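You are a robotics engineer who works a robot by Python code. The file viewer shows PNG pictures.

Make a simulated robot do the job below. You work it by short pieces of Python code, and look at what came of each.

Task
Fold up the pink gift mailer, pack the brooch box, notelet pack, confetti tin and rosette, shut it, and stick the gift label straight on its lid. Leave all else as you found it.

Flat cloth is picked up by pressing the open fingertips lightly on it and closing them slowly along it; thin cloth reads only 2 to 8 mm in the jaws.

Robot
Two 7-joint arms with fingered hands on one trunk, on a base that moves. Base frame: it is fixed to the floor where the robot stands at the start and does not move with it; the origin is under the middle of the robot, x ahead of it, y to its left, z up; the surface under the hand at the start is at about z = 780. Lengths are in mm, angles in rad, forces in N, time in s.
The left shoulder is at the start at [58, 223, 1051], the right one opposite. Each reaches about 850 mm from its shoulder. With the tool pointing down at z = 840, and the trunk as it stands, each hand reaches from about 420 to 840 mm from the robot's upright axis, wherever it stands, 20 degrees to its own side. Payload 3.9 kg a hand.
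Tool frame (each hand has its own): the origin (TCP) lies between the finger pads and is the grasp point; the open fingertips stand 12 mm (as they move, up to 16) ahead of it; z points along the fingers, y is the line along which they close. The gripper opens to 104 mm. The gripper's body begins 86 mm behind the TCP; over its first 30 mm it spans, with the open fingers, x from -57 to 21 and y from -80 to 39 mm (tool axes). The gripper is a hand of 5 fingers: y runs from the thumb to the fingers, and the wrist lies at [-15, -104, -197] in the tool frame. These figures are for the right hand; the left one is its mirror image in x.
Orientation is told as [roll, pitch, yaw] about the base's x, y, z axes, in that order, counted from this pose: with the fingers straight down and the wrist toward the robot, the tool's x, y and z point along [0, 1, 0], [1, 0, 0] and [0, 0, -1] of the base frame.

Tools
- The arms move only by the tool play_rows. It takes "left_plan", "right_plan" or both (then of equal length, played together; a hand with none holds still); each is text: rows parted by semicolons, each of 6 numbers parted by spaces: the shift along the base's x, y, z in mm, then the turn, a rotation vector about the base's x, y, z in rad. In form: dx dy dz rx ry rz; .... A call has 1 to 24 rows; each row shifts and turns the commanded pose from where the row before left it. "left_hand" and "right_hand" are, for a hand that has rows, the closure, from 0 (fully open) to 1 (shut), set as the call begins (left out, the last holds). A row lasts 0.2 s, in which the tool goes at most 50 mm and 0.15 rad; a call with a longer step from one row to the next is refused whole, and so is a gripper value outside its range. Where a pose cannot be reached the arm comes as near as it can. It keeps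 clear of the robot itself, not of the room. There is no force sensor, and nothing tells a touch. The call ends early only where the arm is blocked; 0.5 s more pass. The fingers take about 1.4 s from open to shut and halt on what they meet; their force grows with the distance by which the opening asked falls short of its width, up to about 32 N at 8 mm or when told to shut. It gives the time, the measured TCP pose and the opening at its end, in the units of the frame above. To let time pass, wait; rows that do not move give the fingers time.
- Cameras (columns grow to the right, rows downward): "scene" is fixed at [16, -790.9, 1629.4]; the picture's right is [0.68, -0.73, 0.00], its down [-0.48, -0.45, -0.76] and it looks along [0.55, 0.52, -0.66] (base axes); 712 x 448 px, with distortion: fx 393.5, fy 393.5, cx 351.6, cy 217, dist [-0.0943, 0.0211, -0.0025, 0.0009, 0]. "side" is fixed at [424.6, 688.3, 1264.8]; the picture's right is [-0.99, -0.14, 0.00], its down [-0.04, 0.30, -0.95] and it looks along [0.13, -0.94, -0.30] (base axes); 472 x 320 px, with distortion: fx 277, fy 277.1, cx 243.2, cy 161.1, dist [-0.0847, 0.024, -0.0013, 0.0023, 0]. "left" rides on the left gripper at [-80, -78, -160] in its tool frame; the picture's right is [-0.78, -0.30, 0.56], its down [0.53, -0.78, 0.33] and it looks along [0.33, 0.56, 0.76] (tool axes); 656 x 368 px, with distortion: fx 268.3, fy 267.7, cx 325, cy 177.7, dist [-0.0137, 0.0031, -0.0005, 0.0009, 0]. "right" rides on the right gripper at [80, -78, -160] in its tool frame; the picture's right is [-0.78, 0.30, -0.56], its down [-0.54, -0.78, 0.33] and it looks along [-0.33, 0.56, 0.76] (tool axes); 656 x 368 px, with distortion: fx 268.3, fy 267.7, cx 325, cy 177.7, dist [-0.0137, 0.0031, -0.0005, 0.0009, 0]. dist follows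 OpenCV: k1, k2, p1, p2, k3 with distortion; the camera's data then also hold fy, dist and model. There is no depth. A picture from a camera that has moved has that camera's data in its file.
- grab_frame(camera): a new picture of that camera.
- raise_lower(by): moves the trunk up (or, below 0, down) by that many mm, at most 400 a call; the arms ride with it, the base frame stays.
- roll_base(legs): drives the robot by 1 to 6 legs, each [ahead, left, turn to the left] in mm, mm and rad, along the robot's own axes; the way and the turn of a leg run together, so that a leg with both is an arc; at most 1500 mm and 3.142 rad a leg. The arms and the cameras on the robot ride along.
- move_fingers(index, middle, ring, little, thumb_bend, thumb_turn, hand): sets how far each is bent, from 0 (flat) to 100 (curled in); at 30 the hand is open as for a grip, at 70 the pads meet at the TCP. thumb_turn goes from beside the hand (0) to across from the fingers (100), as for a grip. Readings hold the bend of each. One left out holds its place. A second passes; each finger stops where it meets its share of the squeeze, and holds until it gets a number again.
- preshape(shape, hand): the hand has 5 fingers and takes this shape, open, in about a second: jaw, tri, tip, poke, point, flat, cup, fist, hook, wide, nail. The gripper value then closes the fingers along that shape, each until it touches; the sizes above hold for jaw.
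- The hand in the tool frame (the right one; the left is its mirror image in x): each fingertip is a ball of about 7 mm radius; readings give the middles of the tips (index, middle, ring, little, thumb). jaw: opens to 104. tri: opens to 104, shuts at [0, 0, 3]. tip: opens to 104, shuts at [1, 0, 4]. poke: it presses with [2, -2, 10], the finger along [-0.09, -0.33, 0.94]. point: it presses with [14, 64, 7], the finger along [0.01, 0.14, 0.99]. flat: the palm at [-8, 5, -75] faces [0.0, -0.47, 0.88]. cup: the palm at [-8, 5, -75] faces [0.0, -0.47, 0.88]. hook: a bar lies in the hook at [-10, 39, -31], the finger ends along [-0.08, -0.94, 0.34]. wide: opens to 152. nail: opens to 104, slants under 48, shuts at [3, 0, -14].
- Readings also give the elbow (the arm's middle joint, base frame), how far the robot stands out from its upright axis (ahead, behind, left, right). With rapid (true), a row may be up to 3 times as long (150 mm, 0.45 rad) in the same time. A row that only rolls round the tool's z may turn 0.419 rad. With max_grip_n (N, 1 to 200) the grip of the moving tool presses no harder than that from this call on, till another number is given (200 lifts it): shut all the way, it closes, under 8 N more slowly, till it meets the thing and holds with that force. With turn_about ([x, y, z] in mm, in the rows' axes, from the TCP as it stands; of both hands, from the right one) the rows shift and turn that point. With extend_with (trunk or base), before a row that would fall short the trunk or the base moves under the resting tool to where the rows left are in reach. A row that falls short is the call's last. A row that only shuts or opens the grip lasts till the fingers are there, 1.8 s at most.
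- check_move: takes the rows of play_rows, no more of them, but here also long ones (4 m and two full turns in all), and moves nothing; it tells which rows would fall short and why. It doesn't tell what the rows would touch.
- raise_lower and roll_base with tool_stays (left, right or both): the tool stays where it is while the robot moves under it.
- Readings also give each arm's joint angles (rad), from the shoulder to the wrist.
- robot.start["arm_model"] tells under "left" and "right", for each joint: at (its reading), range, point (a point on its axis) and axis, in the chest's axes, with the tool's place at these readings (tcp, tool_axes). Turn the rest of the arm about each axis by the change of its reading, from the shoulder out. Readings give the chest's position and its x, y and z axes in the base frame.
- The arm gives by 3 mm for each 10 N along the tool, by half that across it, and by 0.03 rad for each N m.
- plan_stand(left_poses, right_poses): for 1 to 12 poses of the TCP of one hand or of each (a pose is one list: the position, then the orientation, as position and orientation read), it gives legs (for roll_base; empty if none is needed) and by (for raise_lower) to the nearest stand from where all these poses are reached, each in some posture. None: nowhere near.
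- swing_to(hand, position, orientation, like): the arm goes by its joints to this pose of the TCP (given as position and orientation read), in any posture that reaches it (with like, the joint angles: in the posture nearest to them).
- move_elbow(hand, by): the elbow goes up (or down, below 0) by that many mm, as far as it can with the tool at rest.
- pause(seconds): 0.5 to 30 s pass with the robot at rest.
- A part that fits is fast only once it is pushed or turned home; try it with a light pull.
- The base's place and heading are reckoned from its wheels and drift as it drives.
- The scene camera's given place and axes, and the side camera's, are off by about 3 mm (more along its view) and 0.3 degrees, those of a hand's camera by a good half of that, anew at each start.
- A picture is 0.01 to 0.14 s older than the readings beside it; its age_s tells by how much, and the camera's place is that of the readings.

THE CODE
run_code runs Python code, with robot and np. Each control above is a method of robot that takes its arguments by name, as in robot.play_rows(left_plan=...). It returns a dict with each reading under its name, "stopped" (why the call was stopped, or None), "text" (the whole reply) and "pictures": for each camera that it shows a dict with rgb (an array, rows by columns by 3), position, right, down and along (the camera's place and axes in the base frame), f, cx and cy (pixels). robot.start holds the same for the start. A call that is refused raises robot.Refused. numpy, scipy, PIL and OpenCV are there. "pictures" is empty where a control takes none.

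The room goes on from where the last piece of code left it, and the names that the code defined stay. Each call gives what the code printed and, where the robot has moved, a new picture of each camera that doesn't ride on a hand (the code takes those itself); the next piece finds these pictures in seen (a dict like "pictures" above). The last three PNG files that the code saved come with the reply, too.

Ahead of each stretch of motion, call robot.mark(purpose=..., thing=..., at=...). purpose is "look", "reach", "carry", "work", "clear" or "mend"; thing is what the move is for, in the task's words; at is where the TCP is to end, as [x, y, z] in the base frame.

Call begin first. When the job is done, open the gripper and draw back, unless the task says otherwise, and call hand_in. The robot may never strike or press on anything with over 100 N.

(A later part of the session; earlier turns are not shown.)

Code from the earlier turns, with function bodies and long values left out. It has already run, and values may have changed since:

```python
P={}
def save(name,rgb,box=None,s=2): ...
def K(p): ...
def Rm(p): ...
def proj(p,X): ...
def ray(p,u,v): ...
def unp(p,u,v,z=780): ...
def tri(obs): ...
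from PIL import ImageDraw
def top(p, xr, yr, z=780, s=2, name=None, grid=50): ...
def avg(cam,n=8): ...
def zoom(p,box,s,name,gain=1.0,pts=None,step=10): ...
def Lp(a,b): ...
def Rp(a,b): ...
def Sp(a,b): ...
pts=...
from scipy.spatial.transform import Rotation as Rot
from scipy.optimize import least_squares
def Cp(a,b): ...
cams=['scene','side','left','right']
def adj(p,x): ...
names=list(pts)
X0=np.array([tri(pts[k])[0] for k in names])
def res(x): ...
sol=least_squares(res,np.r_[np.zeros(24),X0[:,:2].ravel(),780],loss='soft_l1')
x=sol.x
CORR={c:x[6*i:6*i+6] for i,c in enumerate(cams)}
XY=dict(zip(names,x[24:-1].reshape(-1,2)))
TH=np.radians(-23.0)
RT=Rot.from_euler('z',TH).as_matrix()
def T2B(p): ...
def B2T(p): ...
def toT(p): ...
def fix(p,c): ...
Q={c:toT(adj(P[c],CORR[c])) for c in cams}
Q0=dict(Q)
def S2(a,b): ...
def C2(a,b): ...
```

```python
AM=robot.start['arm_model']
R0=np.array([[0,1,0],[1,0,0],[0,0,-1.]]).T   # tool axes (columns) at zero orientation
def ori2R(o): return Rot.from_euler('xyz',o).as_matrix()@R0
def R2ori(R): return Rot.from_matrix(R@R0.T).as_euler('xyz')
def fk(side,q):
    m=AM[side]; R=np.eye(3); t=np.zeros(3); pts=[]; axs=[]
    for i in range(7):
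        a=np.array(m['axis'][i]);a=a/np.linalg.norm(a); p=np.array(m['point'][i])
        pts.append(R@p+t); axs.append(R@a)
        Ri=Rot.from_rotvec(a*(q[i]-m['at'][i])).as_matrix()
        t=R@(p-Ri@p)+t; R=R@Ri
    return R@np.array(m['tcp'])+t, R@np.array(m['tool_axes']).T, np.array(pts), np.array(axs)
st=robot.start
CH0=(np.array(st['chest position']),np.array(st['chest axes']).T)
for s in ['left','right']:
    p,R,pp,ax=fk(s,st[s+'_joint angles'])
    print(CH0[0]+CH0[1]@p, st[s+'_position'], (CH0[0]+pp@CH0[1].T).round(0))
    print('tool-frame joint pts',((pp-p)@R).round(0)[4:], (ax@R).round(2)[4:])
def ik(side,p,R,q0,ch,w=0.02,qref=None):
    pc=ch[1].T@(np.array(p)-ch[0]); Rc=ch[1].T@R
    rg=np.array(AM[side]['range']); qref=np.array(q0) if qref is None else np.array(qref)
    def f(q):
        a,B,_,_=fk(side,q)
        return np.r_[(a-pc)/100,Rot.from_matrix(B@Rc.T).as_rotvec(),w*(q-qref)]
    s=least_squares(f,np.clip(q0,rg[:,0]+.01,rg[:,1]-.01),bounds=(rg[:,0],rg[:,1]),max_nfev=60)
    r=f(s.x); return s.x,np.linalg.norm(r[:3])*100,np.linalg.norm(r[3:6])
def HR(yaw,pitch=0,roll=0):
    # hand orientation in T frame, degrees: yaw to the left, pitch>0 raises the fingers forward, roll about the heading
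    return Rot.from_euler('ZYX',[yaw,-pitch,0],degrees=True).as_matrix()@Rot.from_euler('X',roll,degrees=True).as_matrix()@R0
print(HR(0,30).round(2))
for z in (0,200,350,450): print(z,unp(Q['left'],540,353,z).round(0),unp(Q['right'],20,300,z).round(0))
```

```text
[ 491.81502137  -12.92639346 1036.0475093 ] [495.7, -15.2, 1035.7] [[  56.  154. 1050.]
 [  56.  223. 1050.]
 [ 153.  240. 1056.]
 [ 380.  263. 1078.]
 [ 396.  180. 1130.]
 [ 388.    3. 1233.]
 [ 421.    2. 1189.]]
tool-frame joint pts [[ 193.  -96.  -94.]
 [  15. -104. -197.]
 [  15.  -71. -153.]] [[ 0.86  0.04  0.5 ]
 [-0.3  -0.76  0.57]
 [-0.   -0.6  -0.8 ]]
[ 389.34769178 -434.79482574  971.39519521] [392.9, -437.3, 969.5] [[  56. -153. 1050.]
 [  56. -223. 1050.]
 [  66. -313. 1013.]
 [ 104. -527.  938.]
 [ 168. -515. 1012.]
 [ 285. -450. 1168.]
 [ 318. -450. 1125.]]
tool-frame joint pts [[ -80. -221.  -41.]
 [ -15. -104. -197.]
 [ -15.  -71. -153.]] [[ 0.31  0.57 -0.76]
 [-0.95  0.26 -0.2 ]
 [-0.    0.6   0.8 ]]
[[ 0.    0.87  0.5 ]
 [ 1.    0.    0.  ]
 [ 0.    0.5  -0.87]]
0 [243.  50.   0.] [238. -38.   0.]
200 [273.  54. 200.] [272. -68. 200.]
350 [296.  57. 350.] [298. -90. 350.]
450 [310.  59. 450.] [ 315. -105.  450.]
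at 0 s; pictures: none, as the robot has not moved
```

```python
ZT=781.5
def chest_at(u0,v0,h=0,dz=0):
    Rz=Rot.from_euler('z',h,degrees=True).as_matrix()
    return (np.array([u0,v0,dz])+Rz@(CH0[0]-[-5.9,-0.9,0]),Rz@CH0[1])
def tcp_for(tip_world,R,tip_tool): return np.array(tip_world,float)-R@np.array(tip_tool,float)
tL=np.array([-14,104,-20.]); tR=np.array([-8,106,-19.])
def study(u0,v0,bc=(470,320)):
    ch=chest_at(u0,v0); bu,bv=bc
    L=[('front0',(bu-128,bv+40,ZT-15),HR(-50,28)),('front90',(bu-80,bv+40,ZT+57),HR(-50,10)),('front130',(bu-40,bv+40,ZT+50),HR(-50,0)),
       ('earF',(bu-80,bv+150,ZT+35),HR(-45,5)),('earF2',(bu-30,bv+85,ZT+35),HR(-90,5)),
       ('back0',(bu+136,bv+108,ZT-15),HR(-85,28)),('back90',(bu+80,bv+80,ZT+62),HR(-90,25)),('back120',(bu+45,bv+80,ZT+58),HR(-90,20)),
       ('side0',(bu,bv+240,ZT-15),HR(-90,28)),('side90',(bu,bv+117,ZT+130),HR(-90,15))]
    q=np.array(st['left_joint angles'])
    for n,t,R in L:
        q,e,er=ik('left',tcp_for(t,R,tL),R,q,ch,qref=[1.0,0.8,-0.3,1.5,q[4],-1.0,q[6]]); _,_,pp,_=fk('left',q)
        print('  L',n,q.round(2),round(e,1),round(er,3),(ch[0]+ch[1]@pp[3]).round(0))
    R=HR(-90,0); q,e,er=ik('left',(bu,bv+105,ZT+35),R,q,ch); print('  L pinch',q.round(2),round(e,1))
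    q=np.array(st['right_joint angles'])
    for n,t,R in [('press0',(540,113,ZT+8),HR(85,5)),('press1',(bu,bv-20,ZT+8),HR(85,5))]:
        q,e,er=ik('right',tcp_for(t,R,tR),R,q,ch,qref=[1.0,0.8,0.3,1.5,q[4],-1.0,q[6]]); _,_,pp,_=fk('right',q)
        print('  R',n,q.round(2),round(e,1),round(er,3),(ch[0]+ch[1]@pp[3]).round(0))
for s in [(0,300),(0,360)]:
    print(s); study(*s)
print('cabinet',unp(Q['scene'],157,241,0).round(0),unp(Q['scene'],282,190,0).round(0))
```

```text
(0, 300)
  L front0 [-0.2   1.16 -0.55  2.4   0.05 -0.23  0.58] 0.1 0.001 [ 27. 821. 914.]
  L front90 [ 0.54  1.2  -0.61  2.51  1.1  -0.92  0.23] 3.8 0.077 [125. 826. 936.]
  L front130 [ 0.76  0.96 -0.63  2.42  1.1  -1.35  0.26] 0.0 0.0 [185. 786. 896.]
  L earF [-0.15  0.81  0.35  2.49  1.23 -1.37 -0.23] 0.1 0.001 [ 12. 767. 835.]
  L earF2 [ 0.81  0.82 -0.5   1.78  1.65 -1.52 -0.94] 0.0 0.0 [213. 758. 877.]
  L back0 [ 1.11  0.4  -0.43  0.54  1.72 -1.56 -1.72] 0.1 0.002 [319. 644. 885.]
  L back90 [ 1.02  0.6  -0.57  1.14  1.88 -1.5  -1.35] 0.0 0.0 [280. 700. 880.]
  L back120 [ 0.96  0.72 -0.62  1.37  1.88 -1.43 -1.23] 0.0 0.0 [255. 731. 884.]
  L side0 [ 0.77  0.81 -0.42  0.96  2.01 -1.69 -1.75] 0.0 0.001 [208. 756. 870.]
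  L side90 [ 1.05  0.94 -0.64  1.61  1.99 -1.48 -1.05] 0.0 0.0 [228. 783. 935.]
  L pinch [ 1.13  0.72 -0.85  1.79  1.6  -1.43 -0.69] 0.0
  R press0 [ 0.84  0.68 -0.27  1.37  1.48 -1.71 -1.21] 0.0 0.001 [ 238. -123.  860.]
  R press1 [ 0.74  0.54 -0.5   1.86  1.32 -1.52 -0.71] 0.0 0.0 [232. -81. 820.]
(0, 360)
  L front0 [ 0.05  0.99 -0.84  2.42 -0.04 -0.45  0.59] 0.0 0.001 [ 53. 850. 858.]
  L front90 [ 0.68  0.87 -0.74  2.51  0.91 -1.23  0.37] 4.7 0.088 [184. 827. 866.]
  L front130 [ 0.88  0.74 -0.79  2.41  0.95 -1.48  0.4 ] 0.0 0.0 [237. 794. 869.]
  L earF [ 0.47  1.41 -0.6   2.51  1.13 -0.81  0.27] 3.6 0.075 [ 96. 906. 994.]
  L earF2 [ 0.86  0.72 -0.59  1.83  1.56 -1.48 -0.81] 0.0 0.001 [238. 791. 866.]
  L back0 [ 1.04  0.35 -0.44  0.71  1.69 -1.46 -1.59] 0.1 0.002 [311. 687. 863.]
  L back90 [ 1.01  0.52 -0.6   1.22  1.82 -1.41 -1.25] 0.0 0.0 [289. 738. 870.]
  L back120 [ 0.97  0.63 -0.65  1.44  1.8  -1.36 -1.12] 0.0 0.0 [269. 767. 873.]
  L side0 [ 0.69  0.78 -0.41  1.16  1.99 -1.56 -1.62] 0.0 0.001 [198. 808. 852.]
  L side90 [ 1.08  0.85 -0.68  1.69  1.91 -1.4  -0.92] 0.0 0.0 [250. 821. 924.]
  L pinch [ 1.18  0.59 -0.92  1.78  1.51 -1.4  -0.57] 0.0
  R press0 [ 0.86  0.72 -0.21  1.23  1.48 -1.79 -1.36] 0.0 0.001 [236. -76. 873.]
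  R press1 [ 0.69  0.66 -0.41  1.84  1.43 -1.53 -0.82] 0.0 0.0 [210. -56. 831.]
cabinet [ -80. 1289.    0.] [ 768. 1472.    0.]
at 0 s; pictures: none, as the robot has not moved
```

```python
S={'last':robot.start}
def upd(r):
    S['last']=r
    if r.get('stopped'): print('STOPPED:',r['stopped'])
    return r
d=T2B([-40,335,0])-np.array([-5.9,-0.9,0]); phi=TH
al=Rot.from_euler('z',-phi/2).as_matrix()@d/np.sinc(phi/2/np.pi)
print(al)
robot.mark(purpose='reach',thing='pink gift mailer',at=T2B([500,120,830]).round().tolist())
r=upd(robot.roll_base(legs=[[float(al[0]),float(al[1]),float(phi)]]))
print(r['text'])
for c in ['left','right']: P[c]=avg(c,4); Q[c]=toT(P[c])
save('l.png',P['left']['rgb'],s=2); save('r.png',P['right']['rgb'],s=2)
```

```text
[ 33.41731601 340.58990912   0.        ]
clock: 2.7
left_position: [553.4, 120.3, 1034.2]
left_orientation: [0.002, 0.003, -0.398]
left_finger_gap: 103.4
left_shape: jaw
left_bend: [30.0, 30.0, 30.0, 30.0, 30.0, 97.0]
left_fingertips: [[-5.7, 57.3, 2.4], [10.4, 59.8, 4.4], [27.9, 60.4, -0.1], [42.6, 56.1, -19.1], [0.4, -59.6, 1.6]]
left_joint angles: [1.792, 0.175, -1.035, 1.733, 1.004, -2.011, 1.269]
left_elbow: [555.4, 417.7, 1080.7]
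right_position: [295.0, -227.9, 969.9]
right_orientation: [0.001, 0.001, -0.395]
right_finger_gap: 103.4
right_shape: jaw
right_bend: [30.0, 30.0, 30.0, 30.0, 30.0, 97.0]
right_fingertips: [[5.9, 58.2, 3.0], [-10.8, 58.8, 4.0], [-27.8, 58.5, -0.2], [-43.3, 56.4, -18.6], [0.5, -59.5, 2.4]]
right_joint angles: [0.426, 1.166, 0.511, 2.121, 1.292, -1.84, 0.333]
right_elbow: [-4.2, -201.0, 942.2]
trunk travel left (down, up): [-175.0, 216.0]
robot x, y, heading: [102.6, 325.3, -0.396]
stands out: [572.0, 424.0, 326.0, 602.0]
chest position: [119.2, 316.0, 1057.4]
chest axes: [[0.9089, -0.3817, -0.1679], [0.3874, 0.9219, 0.0015], [0.1542, -0.0664, 0.9858]]
at 3 s; pictures: scene, side, l.png, r.png
```

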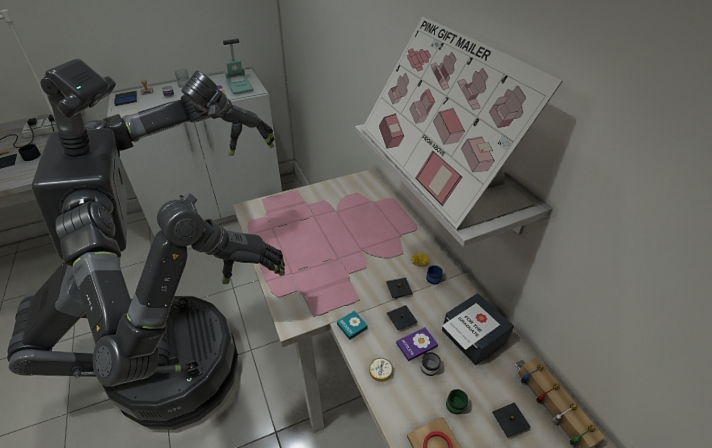

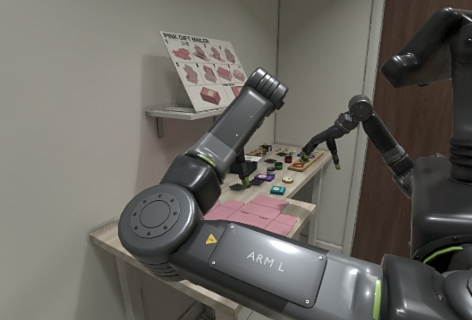

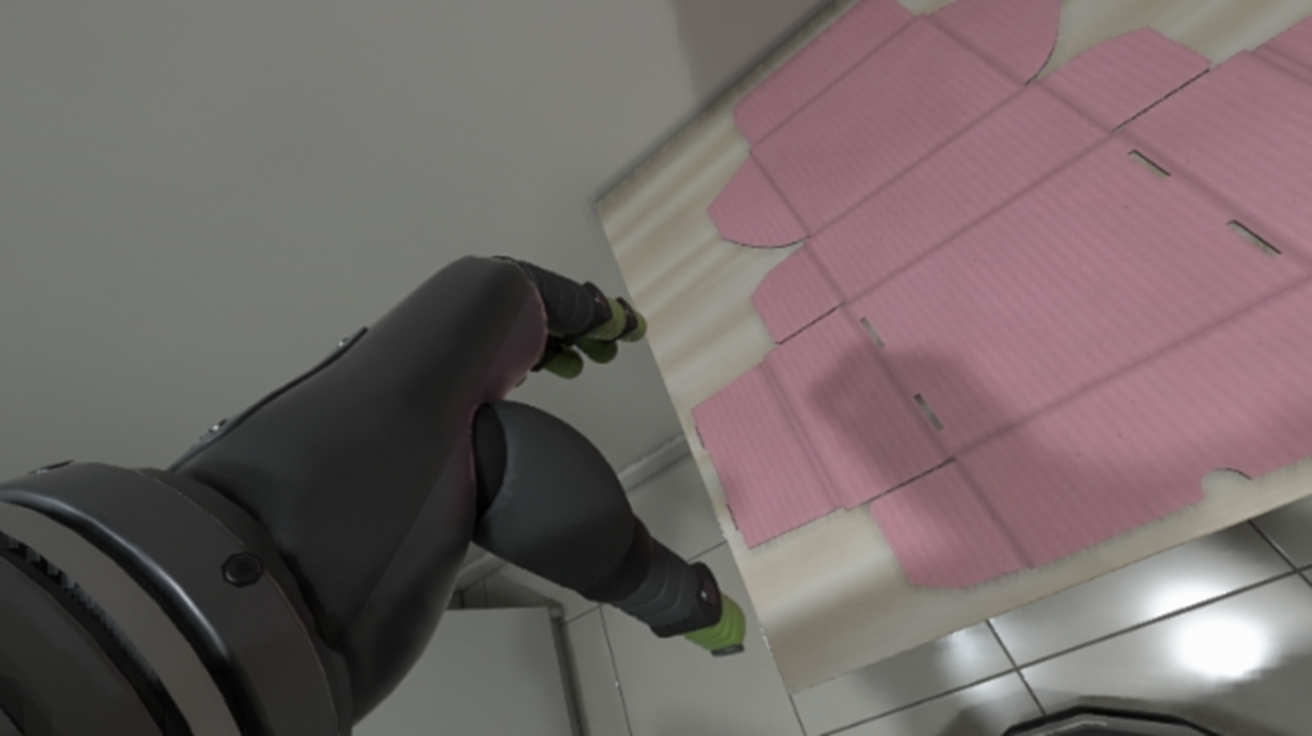

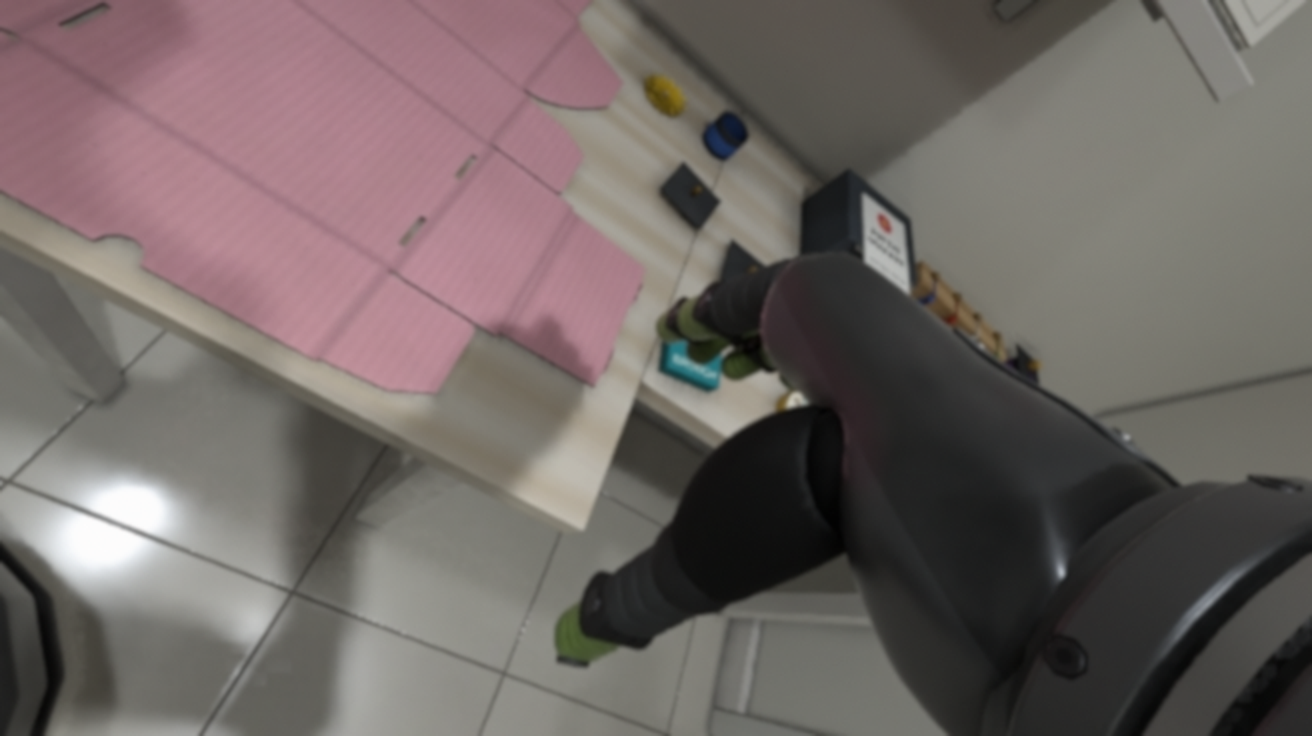

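```python
# hand camera corrections kept in camera axes
HC={}
for c in ['left','right']:
    R=Rm(robot.start['pictures'][c]) if c in robot.start['pictures'] else None
    Rc=Rm(Q0[c])@RT.T   # rows: camera axes in base frame at start
    HC[c]=(Rc@CORR[c][:3],Rc@CORR[c][3:])
ODO={'t':np.zeros(3),'a':0.0}   # true_T = Rz(a)@(odo_T - c)+c+t
OC=np.array([500,250,0.])
def Rz(a): return Rot.from_euler('z',a).as_matrix()
def O2T(p): return (B2T(p)-OC)@Rz(ODO['a']).T+OC+ODO['t']
def T2O(p): return T2B((np.array(p,float)-OC-ODO['t'])@Rz(ODO['a'])+OC)
def RO2T(): return Rz(ODO['a'])@RT.T
def fix(p,c):
    if c in('scene','side'): return toT(adj(p,CORR[c]))
    Rc=Rm(p); q=adj(p,np.r_[Rc.T@HC[c][0],Rc.T@HC[c][1]])
    q['position']=O2T(q['position'])
    for k in ['right','down','along']: q[k]=RO2T()@q[k]
    return q
def look(cs=cams,n=3):
    for c in cs: P[c]=avg(c,n); Q[c]=fix(P[c],c)
# mailer model: flat coordinates (a,b)
def mir(pl): return [(a,-b) for a,b in pl]
PAN={}
def addp(n,par,h0,h1,poly): PAN[n]=dict(par=par,h0=np.array([*h0,0.]),ax=(np.array([*h1,0.])-[*h0,0])/np.linalg.norm(np.array(h1)-h0),poly=np.array([[a,b,0.] for a,b in poly]))
PAN['base']=dict(par=None,poly=np.array([[-71.3,-109.5,0],[-71.3,109.5,0],[71.3,109.5,0],[71.3,-109.5,0.]]))
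addp('front','base',(-71.3,-1),(-71.3,1),[(-71.3,-105.5),(-149.5,-105.5),(-149.5,-10),(-140,0),(-149.5,10),(-149.5,105.5),(-71.3,105.5)])
addp('back','base',(71.3,1),(71.3,-1),[(71.3,-104),(149,-104),(149,104),(71.3,104)])
addp('lid','back',(149,1),(149,-1),[(149,-97),(288,-97),(288,97),(149,97)])
addp('tuck','lid',(288,1),(288,-1),[(288,-92.5),(343,-92.5),(355,-87),(360,-76),(360,76),(355,87),(343,92.5),(288,92.5)])
for s,t in ((1,'L'),(-1,'R')):
    f=(lambda pl:pl) if s>0 else mir
    addp('earF'+t,'front',(-s,s*105.5),(s,s*105.5),f([(-74,105.5),(-74,169),(-77,172.5),(-132,172.5),(-144,147),(-148,105.5)]))
    addp('earB'+t,'back',(-s,s*104),(s,s*104),f([(74.5,104),(74.5,169),(78,172.5),(131,172.5),(143,147),(147,104)]))
    addp('dust'+t,'lid',(-s,s*97),(s,s*97),f([(151,97),(155,115),(166,133),(185,151),(211,166),(257,166),(282,97)]))
    addp('out'+t,'base',(-s,s*109.5),(s,s*109.5),f([(-73,109.5),(-73,187),(73,187),(73,109.5)]))
    addp('sp'+t,'out'+t,(-s,s*187),(s,s*187),f([(-69,187),(-69,193.5),(69,193.5),(69,187)]))
    addp('in'+t,'sp'+t,(-s,s*193.5),(s,s*193.5),f([(-69,193.5),(-66,269),(-50,269),(-49,271.5),(-26,271.5),(-25,269),(25,269),(26,271.5),(49,271.5),(50,269),(66,269),(69,193.5)]))
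BOX=dict(u=540,v=133,yaw=0.,z=783.,pitch=0.,roll=0.)
for n in PAN:
    if n!='base': BOX[n]=0.
def panT(n,B):
    if n=='base':
        return Rot.from_euler('ZYX',[B['yaw'],B['pitch'],B['roll']],degrees=True).as_matrix(),np.array([B['u'],B['v'],B['z']],float)
    p=PAN[n]; R,t=panT(p['par'],B); Ri=Rot.from_rotvec(p['ax']*np.radians(B[n])).as_matrix()
    return R@Ri, R@(p['h0']-Ri@p['h0'])+t
def pp(n,ab,B=None):
    B=B or BOX; R,t=panT(n,B); ab=np.array(ab,float)
    if ab.shape[-1]==2: ab=np.concatenate([ab,np.zeros(ab.shape[:-1]+(1,))],-1)
    return ab@R.T+t
def wire(B=None):
    B=B or BOX; L=[]
    for n in PAN:
        X=pp(n,PAN[n]['poly'],B); L.append(np.vstack([X,X[:1]]))
    for sa in(-1,1):
        for sb in(-1,1):
            L.append(pp('base',[(sa*22.5,sb*99.5),(sa*52.5,sb*99.5),(sa*52.5,sb*104.5),(sa*22.5,sb*104.5),(sa*22.5,sb*99.5)],B))
    return L
TABLE=[np.array([[926,416,ZT],[374.5,416,ZT],[374.5,-171,ZT],[505,-171,ZT],[505,-700,ZT]])]
def show(c,name,box=None,s=2,B=None,gain=1.25,model=True,extra=None,step=10,p=None):
    p=p or Q[c]; h,w=p['rgb'].shape[:2]; box=box or (0,0,w,h)
    im=zoom(p,box,s,name,gain,step=step if s>=3 else 25); d=ImageDraw.Draw(im,'RGBA')
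    Ls=((wire(B)+TABLE) if model else [])+(extra or [])
    for X in Ls:
        Y=np.vstack([np.linspace(X[i],X[i+1],8) for i in range(len(X)-1)]); uv=proj(p,Y)
        uv=(uv-[box[0],box[1]]+.5)*s
        for i in range(len(uv)-1):
            if np.abs(uv[i:i+2]).max()<4000: d.line([tuple(uv[i]),tuple(uv[i+1])],fill=(0,255,60,150))
    im.save(name); return im
look()
print({n:pp(n,PAN[n]['poly'][2],{**BOX,n:90}).round(0) for n in ['front','back','outL','outR','earFL','earBR','dustL']})
show('left','a.png',(280,0,656,368),4); show('right','b.png',(0,0,380,300),4); show('scene','c.png',(220,160,540,400),5)
```

```text
{'front': array([469., 123., 861.]), 'back': array([611., 237., 861.]), 'outL': array([613., 242., 860.]), 'outR': array([613.,  23., 860.]), 'earFL': array([463., 238., 850.]), 'earBR': array([618.,  29., 852.]), 'dustL': array([706., 230., 819.])}
at 3 s; pictures: a.png, b.png, c.png
```

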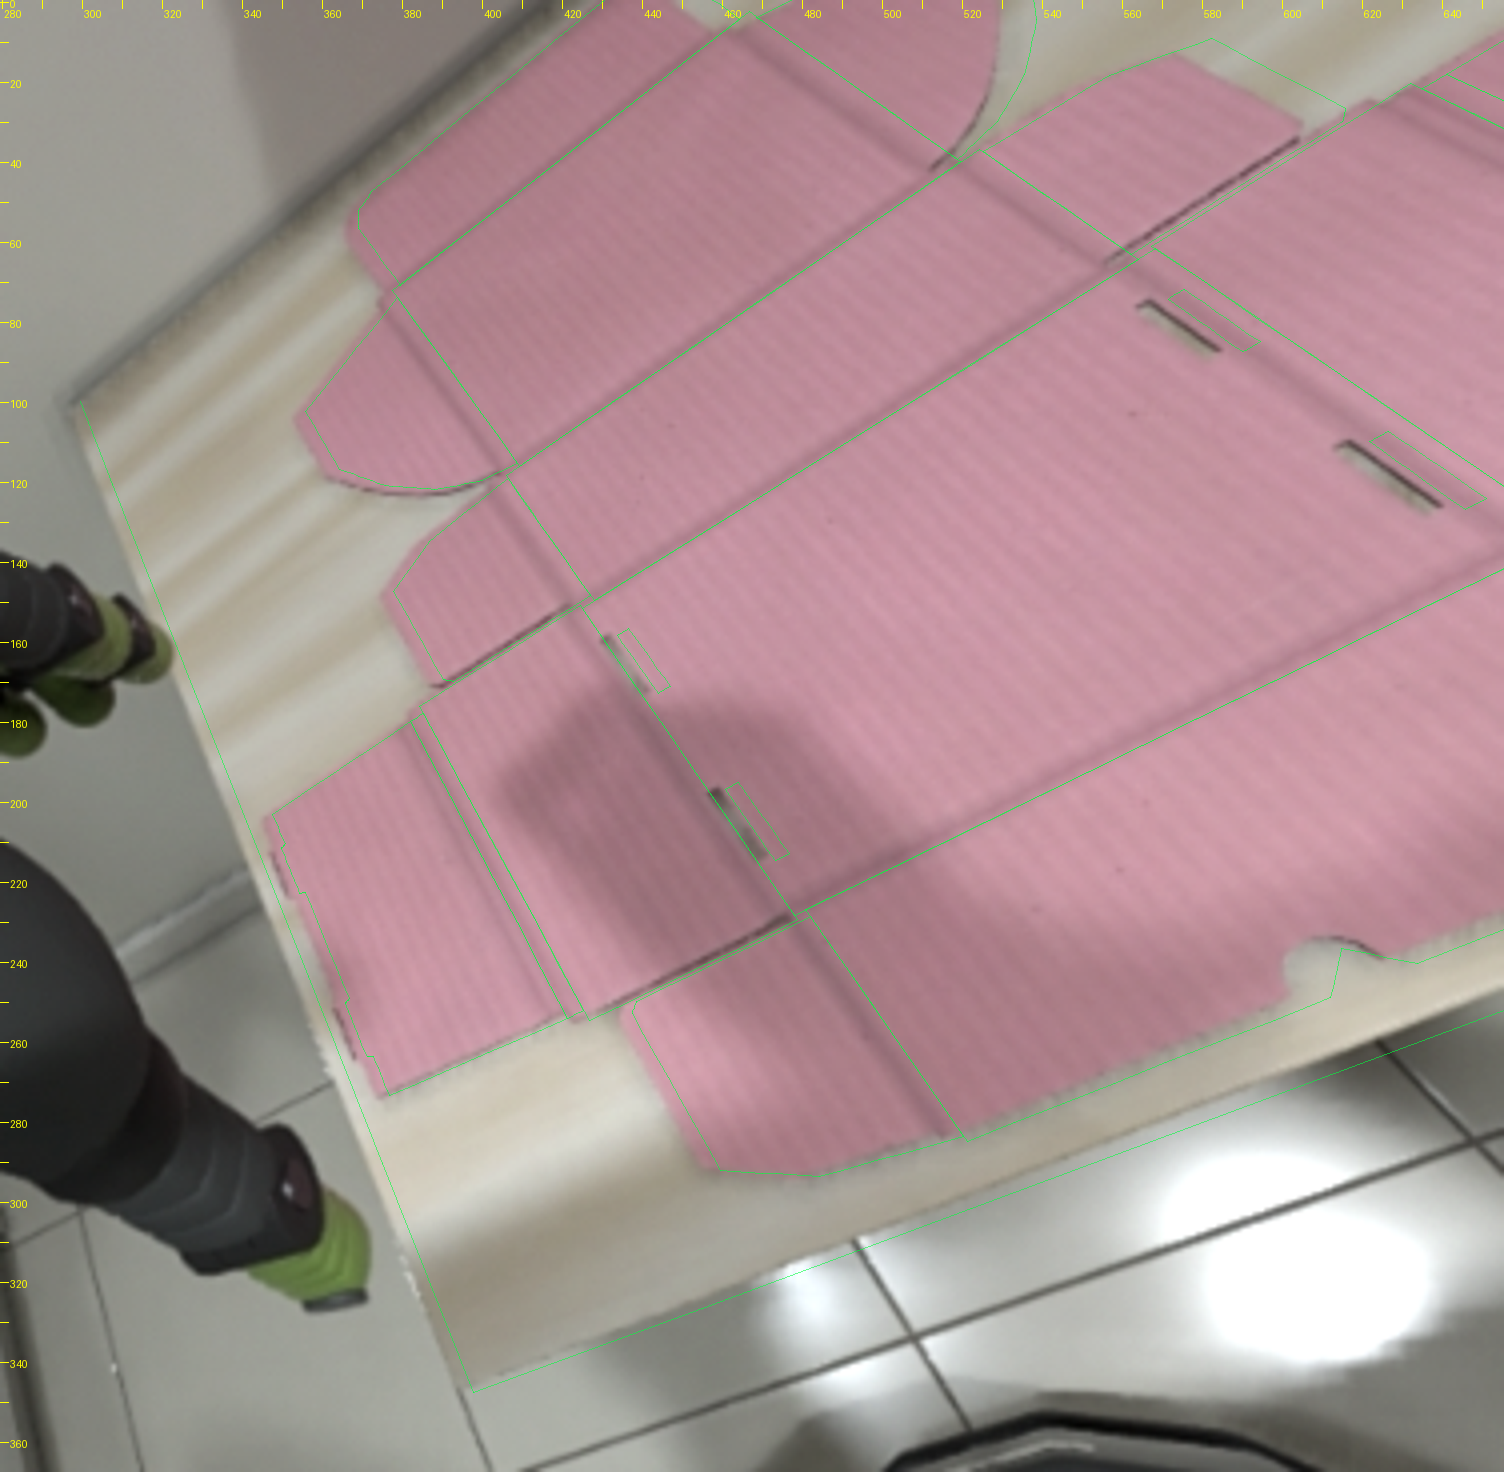

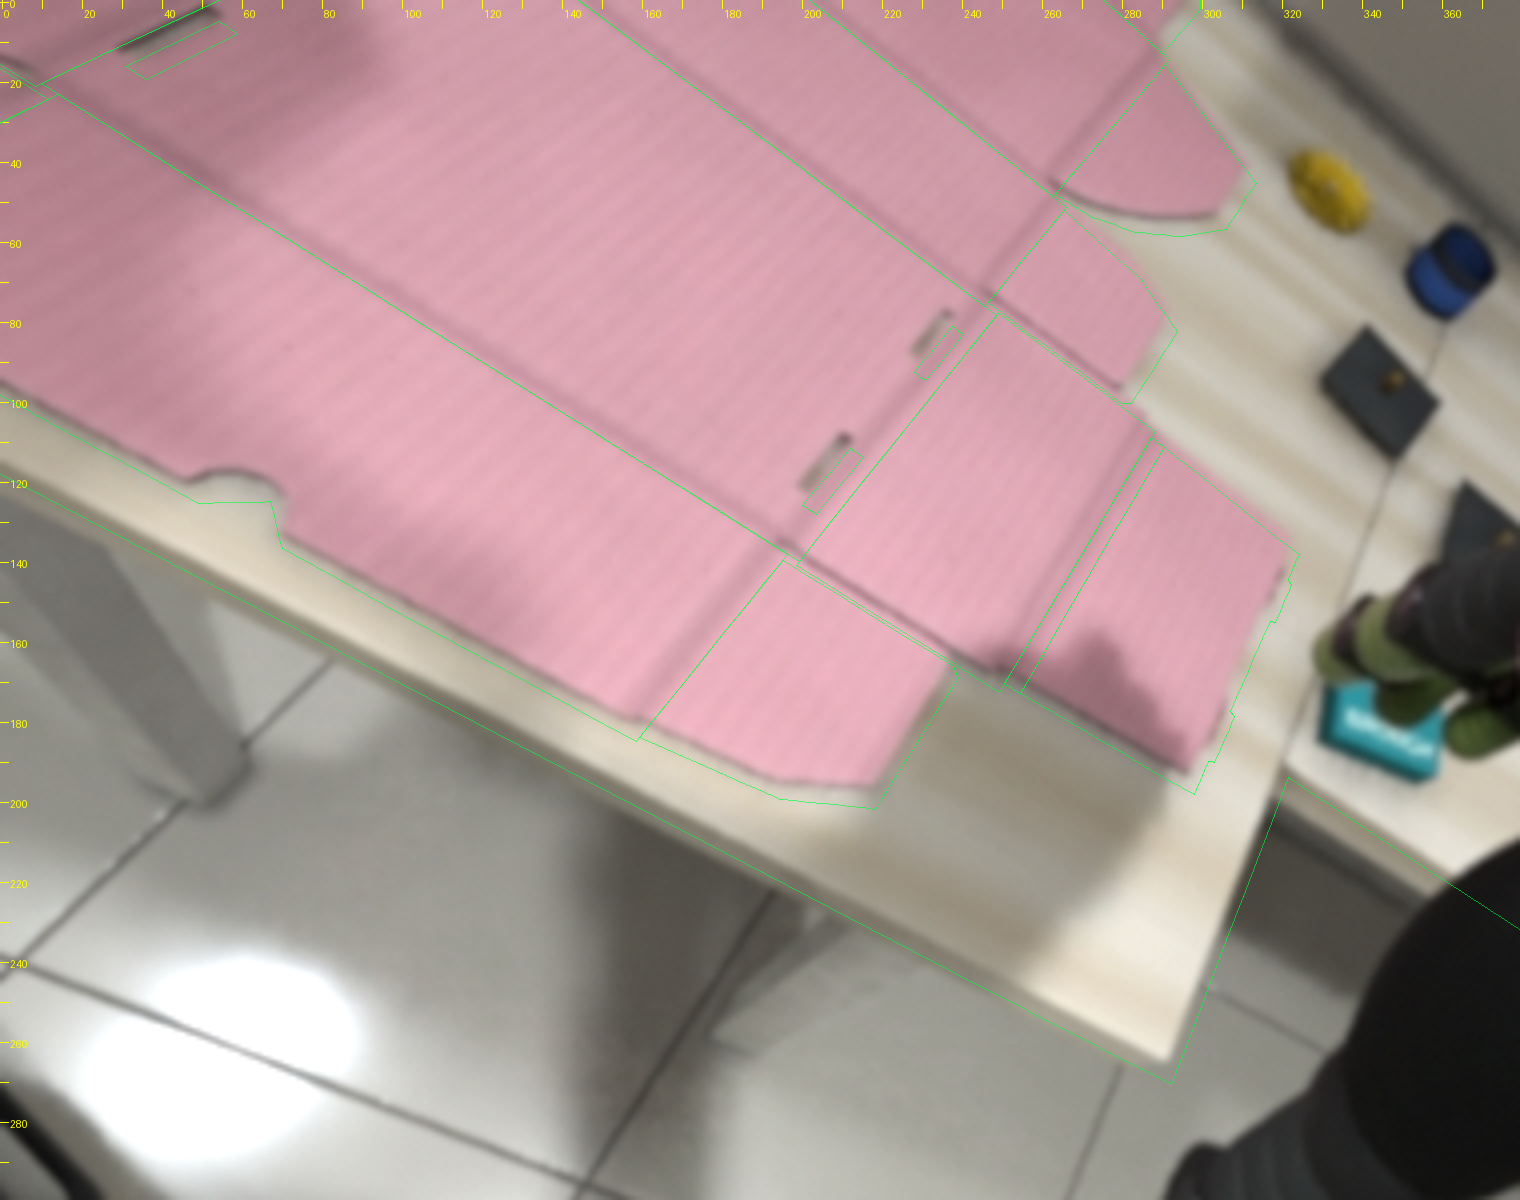

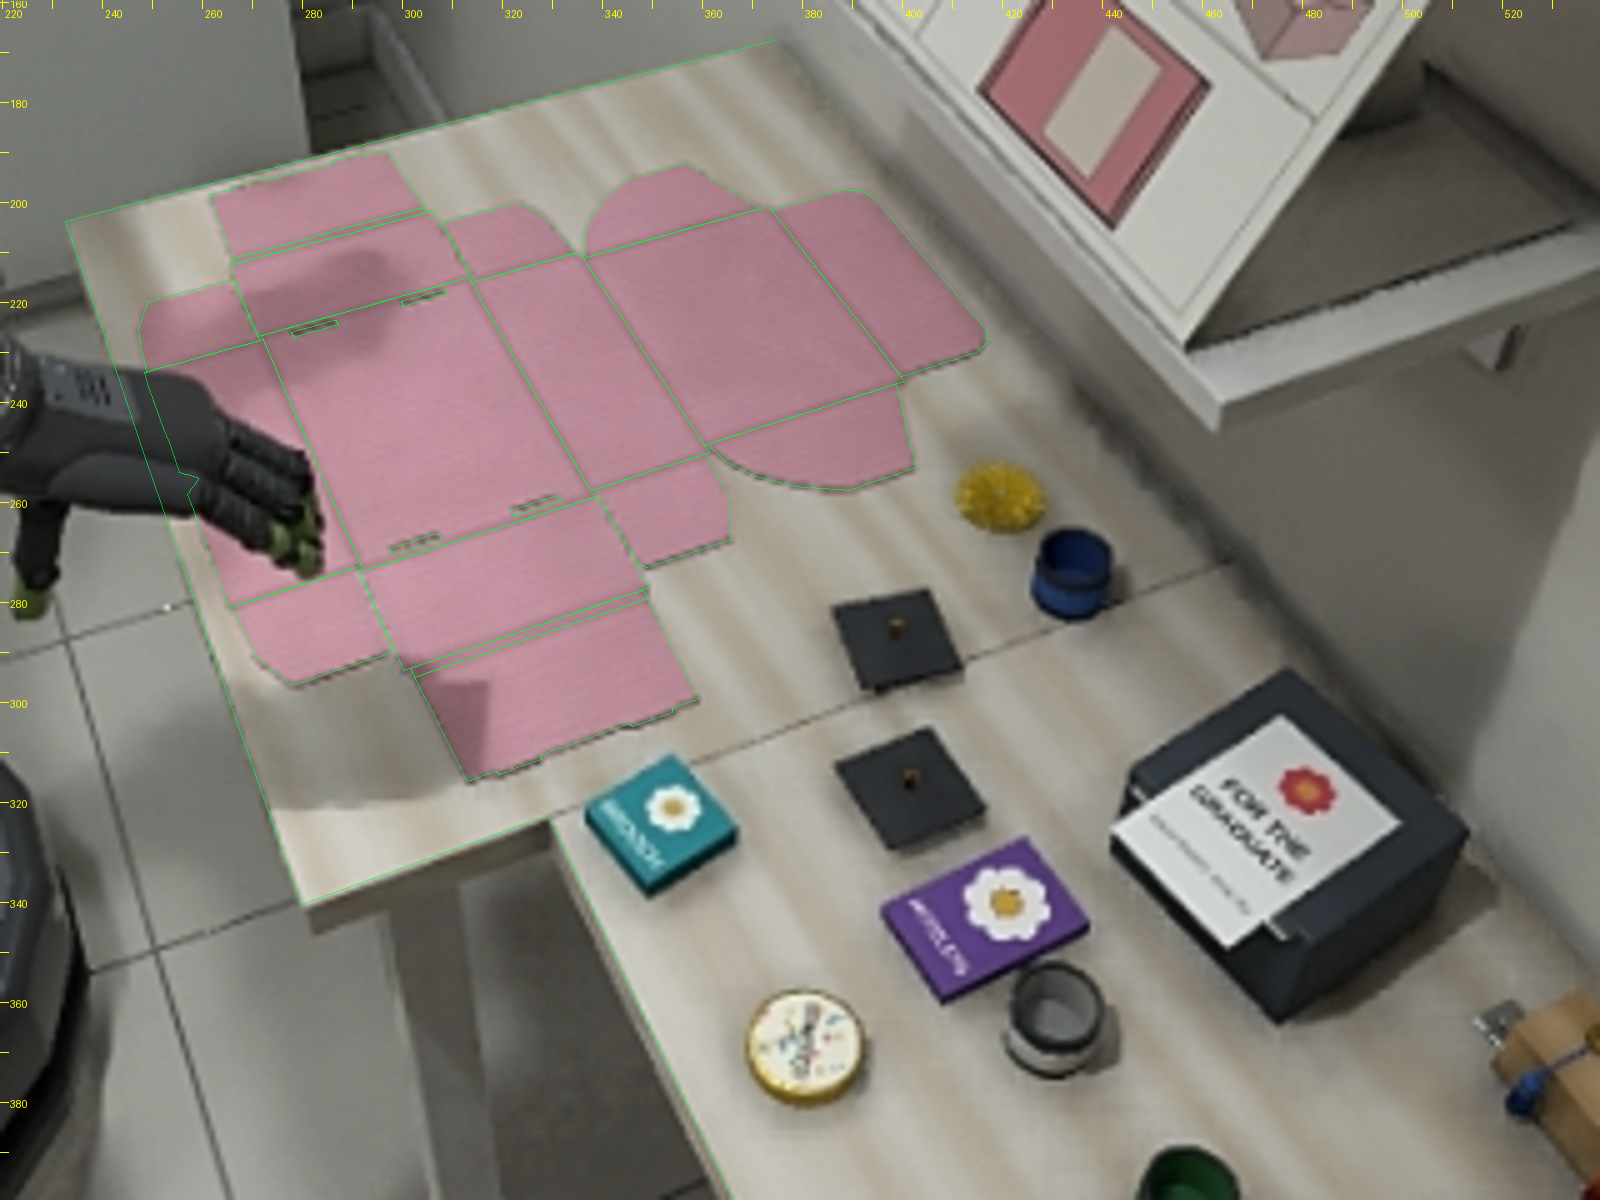

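```python
def px(x0,y0,s,a,b): return (x0+a/s-.5,y0+b/s-.5)
obs=[('left',px(280,0,4,*q),X) for q,X in [((1179,326),pp('base',(37.5,-102))),((1388,474),pp('base',(-37.5,-102))),((622,665),pp('base',(37.5,102))),((735,826),pp('base',(-37.5,102))),((262,820),pp('base',(66,269))),((379,1100),pp('base',(-66,269))),((462,1385),[374.5,416,ZT])]]
obs+=[('right',px(0,0,4,*q),X) for q,X in [((933,335),pp('base',(37.5,-102))),((826,462),pp('base',(-37.5,-102))),((168,30),pp('base',(-37.5,102))),((1168,1063),[374.5,-171,ZT]),((1190,772),pp('base',(-66,-269))),((1291,536),pp('base',(66,-269)))]]
def fit_odo(obs,dz=True):
    def f(x):
        ODO['t']=np.array([x[0],x[1],x[3]]); ODO['a']=x[2]
        C={c:fix(P[c],c) for c in set(o[0] for o in obs)}
        return np.r_[np.concatenate([proj(C[c],X)[0]-uv for c,uv,X in obs]),x[3]/(3 if dz else .01)]
    s=least_squares(f,[ODO['t'][0],ODO['t'][1],ODO['a'],0],x_scale=[1,1,.002,1]); r=f(s.x); print(ODO,r.round(1))
    for c in cams: Q[c]=fix(P[c],c)
fit_odo(obs)
ODO['t'][2]=0
from scipy.spatial.transform import Slerp
def pose(side,r=None):
    r=r or S['last']; return O2T(r[side+'_position']), RO2T()@ori2R(r[side+'_orientation'])
def tips(side,r=None):
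    r=r or S['last']; p,R=pose(side,r); return np.array(r[side+'_fingertips'])@R.T+p
def ypr(R):
    e=Rot.from_matrix(R@R0.T).as_euler('ZYX',degrees=True); return np.array([e[0],-e[1],e[2]]).round(1)
def chest():
    r=S['last']; return O2T(r['chest position']),RO2T()@np.array(r['chest axes']).T
print(pose('left')[0],ypr(pose('left')[1]),pose('right')[0],ypr(pose('right')[1]),chest()[0])
```

```text
{'t': array([-2.89879976, -5.84508272,  0.43851582]), 'a': np.float64(-0.008930537878236612)} [ 0.1 -0.2 -0.2 -0.6  0.5 -0.1  0.3 -0.9 -0.4 -0.2 -0.6 -0.5 -0.4  1.8
 -0.7  0.1 -0.1  0.   0.6  0.3 -0.3 -0.6 -0.6  0.5 -0.   0.2  0.1]
[ 460.19248128  321.45495048 1034.2       ] [-0.3 -0.2  0.1] [354.62663063 -99.10378641 969.9       ] [-0.1 -0.1  0.1] [ -15.84416416  336.19408885 1057.4       ]
at 3 s; pictures: none, as the robot has not moved
```

```python
def mark(purpose,thing,at): robot.mark(purpose=purpose,thing=thing,at=[float(x) for x in T2O(at).round()])
mark('reach','pink gift mailer',[470,100,800])
try:
    r=upd(robot.preshape(shape='flat',hand='both'))
except robot.Refused as e:
    print(e)
    r=upd(robot.preshape(shape='flat',hand='right')); r=upd(robot.preshape(shape='flat',hand='left'))
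print(r['text'])
look()
show('left','a.png',None,2,model=False); show('scene','b.png',(120,50,340,320),5,model=False,gain=1.6); show('side','c.png',(200,50,420,220),6,model=False,gain=1.5)
```

```text
no such shape or hand
clock: 4.5
left_position: [553.1, 120.0, 1035.0]
left_orientation: [0.002, 0.003, -0.398]
left_finger_gap: 0.0
left_shape: flat
left_bend: [0.0, 4.0, 6.0, 1.0, 32.0, 6.0]
left_fingertips: [[-10.8, 95.0, -23.4], [11.6, 101.2, -14.4], [32.4, 90.5, -17.6], [53.8, 73.8, -34.2], [-46.6, 53.1, -44.4]]
left_joint angles: [1.792, 0.173, -1.035, 1.733, 1.004, -2.011, 1.269]
left_elbow: [555.4, 417.7, 1080.7]
right_position: [294.2, -229.9, 969.6]
right_orientation: [0.002, 0.003, -0.398]
right_finger_gap: 96.1
right_shape: flat
right_bend: [0.0, 0.0, 0.0, 0.0, 70.0, 0.0]
right_fingertips: [[12.5, 95.9, -24.5], [-10.6, 105.7, -18.8], [-32.8, 97.8, -23.7], [-55.0, 76.6, -35.8], [39.8, 56.2, -46.6]]
right_joint angles: [0.426, 1.166, 0.511, 2.121, 1.292, -1.84, 0.333]
right_elbow: [-4.2, -201.0, 942.2]
trunk travel left (down, up): [-175.0, 216.0]
robot x, y, heading: [102.6, 325.3, -0.396]
stands out: [607.0, 424.0, 325.0, 602.0]
chest position: [119.0, 315.5, 1057.3]
chest axes: [[0.9089, -0.3817, -0.168], [0.3875, 0.9219, 0.002], [0.1541, -0.0669, 0.9858]]
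at 4 s; pictures: scene, side, a.png, b.png, c.png
```

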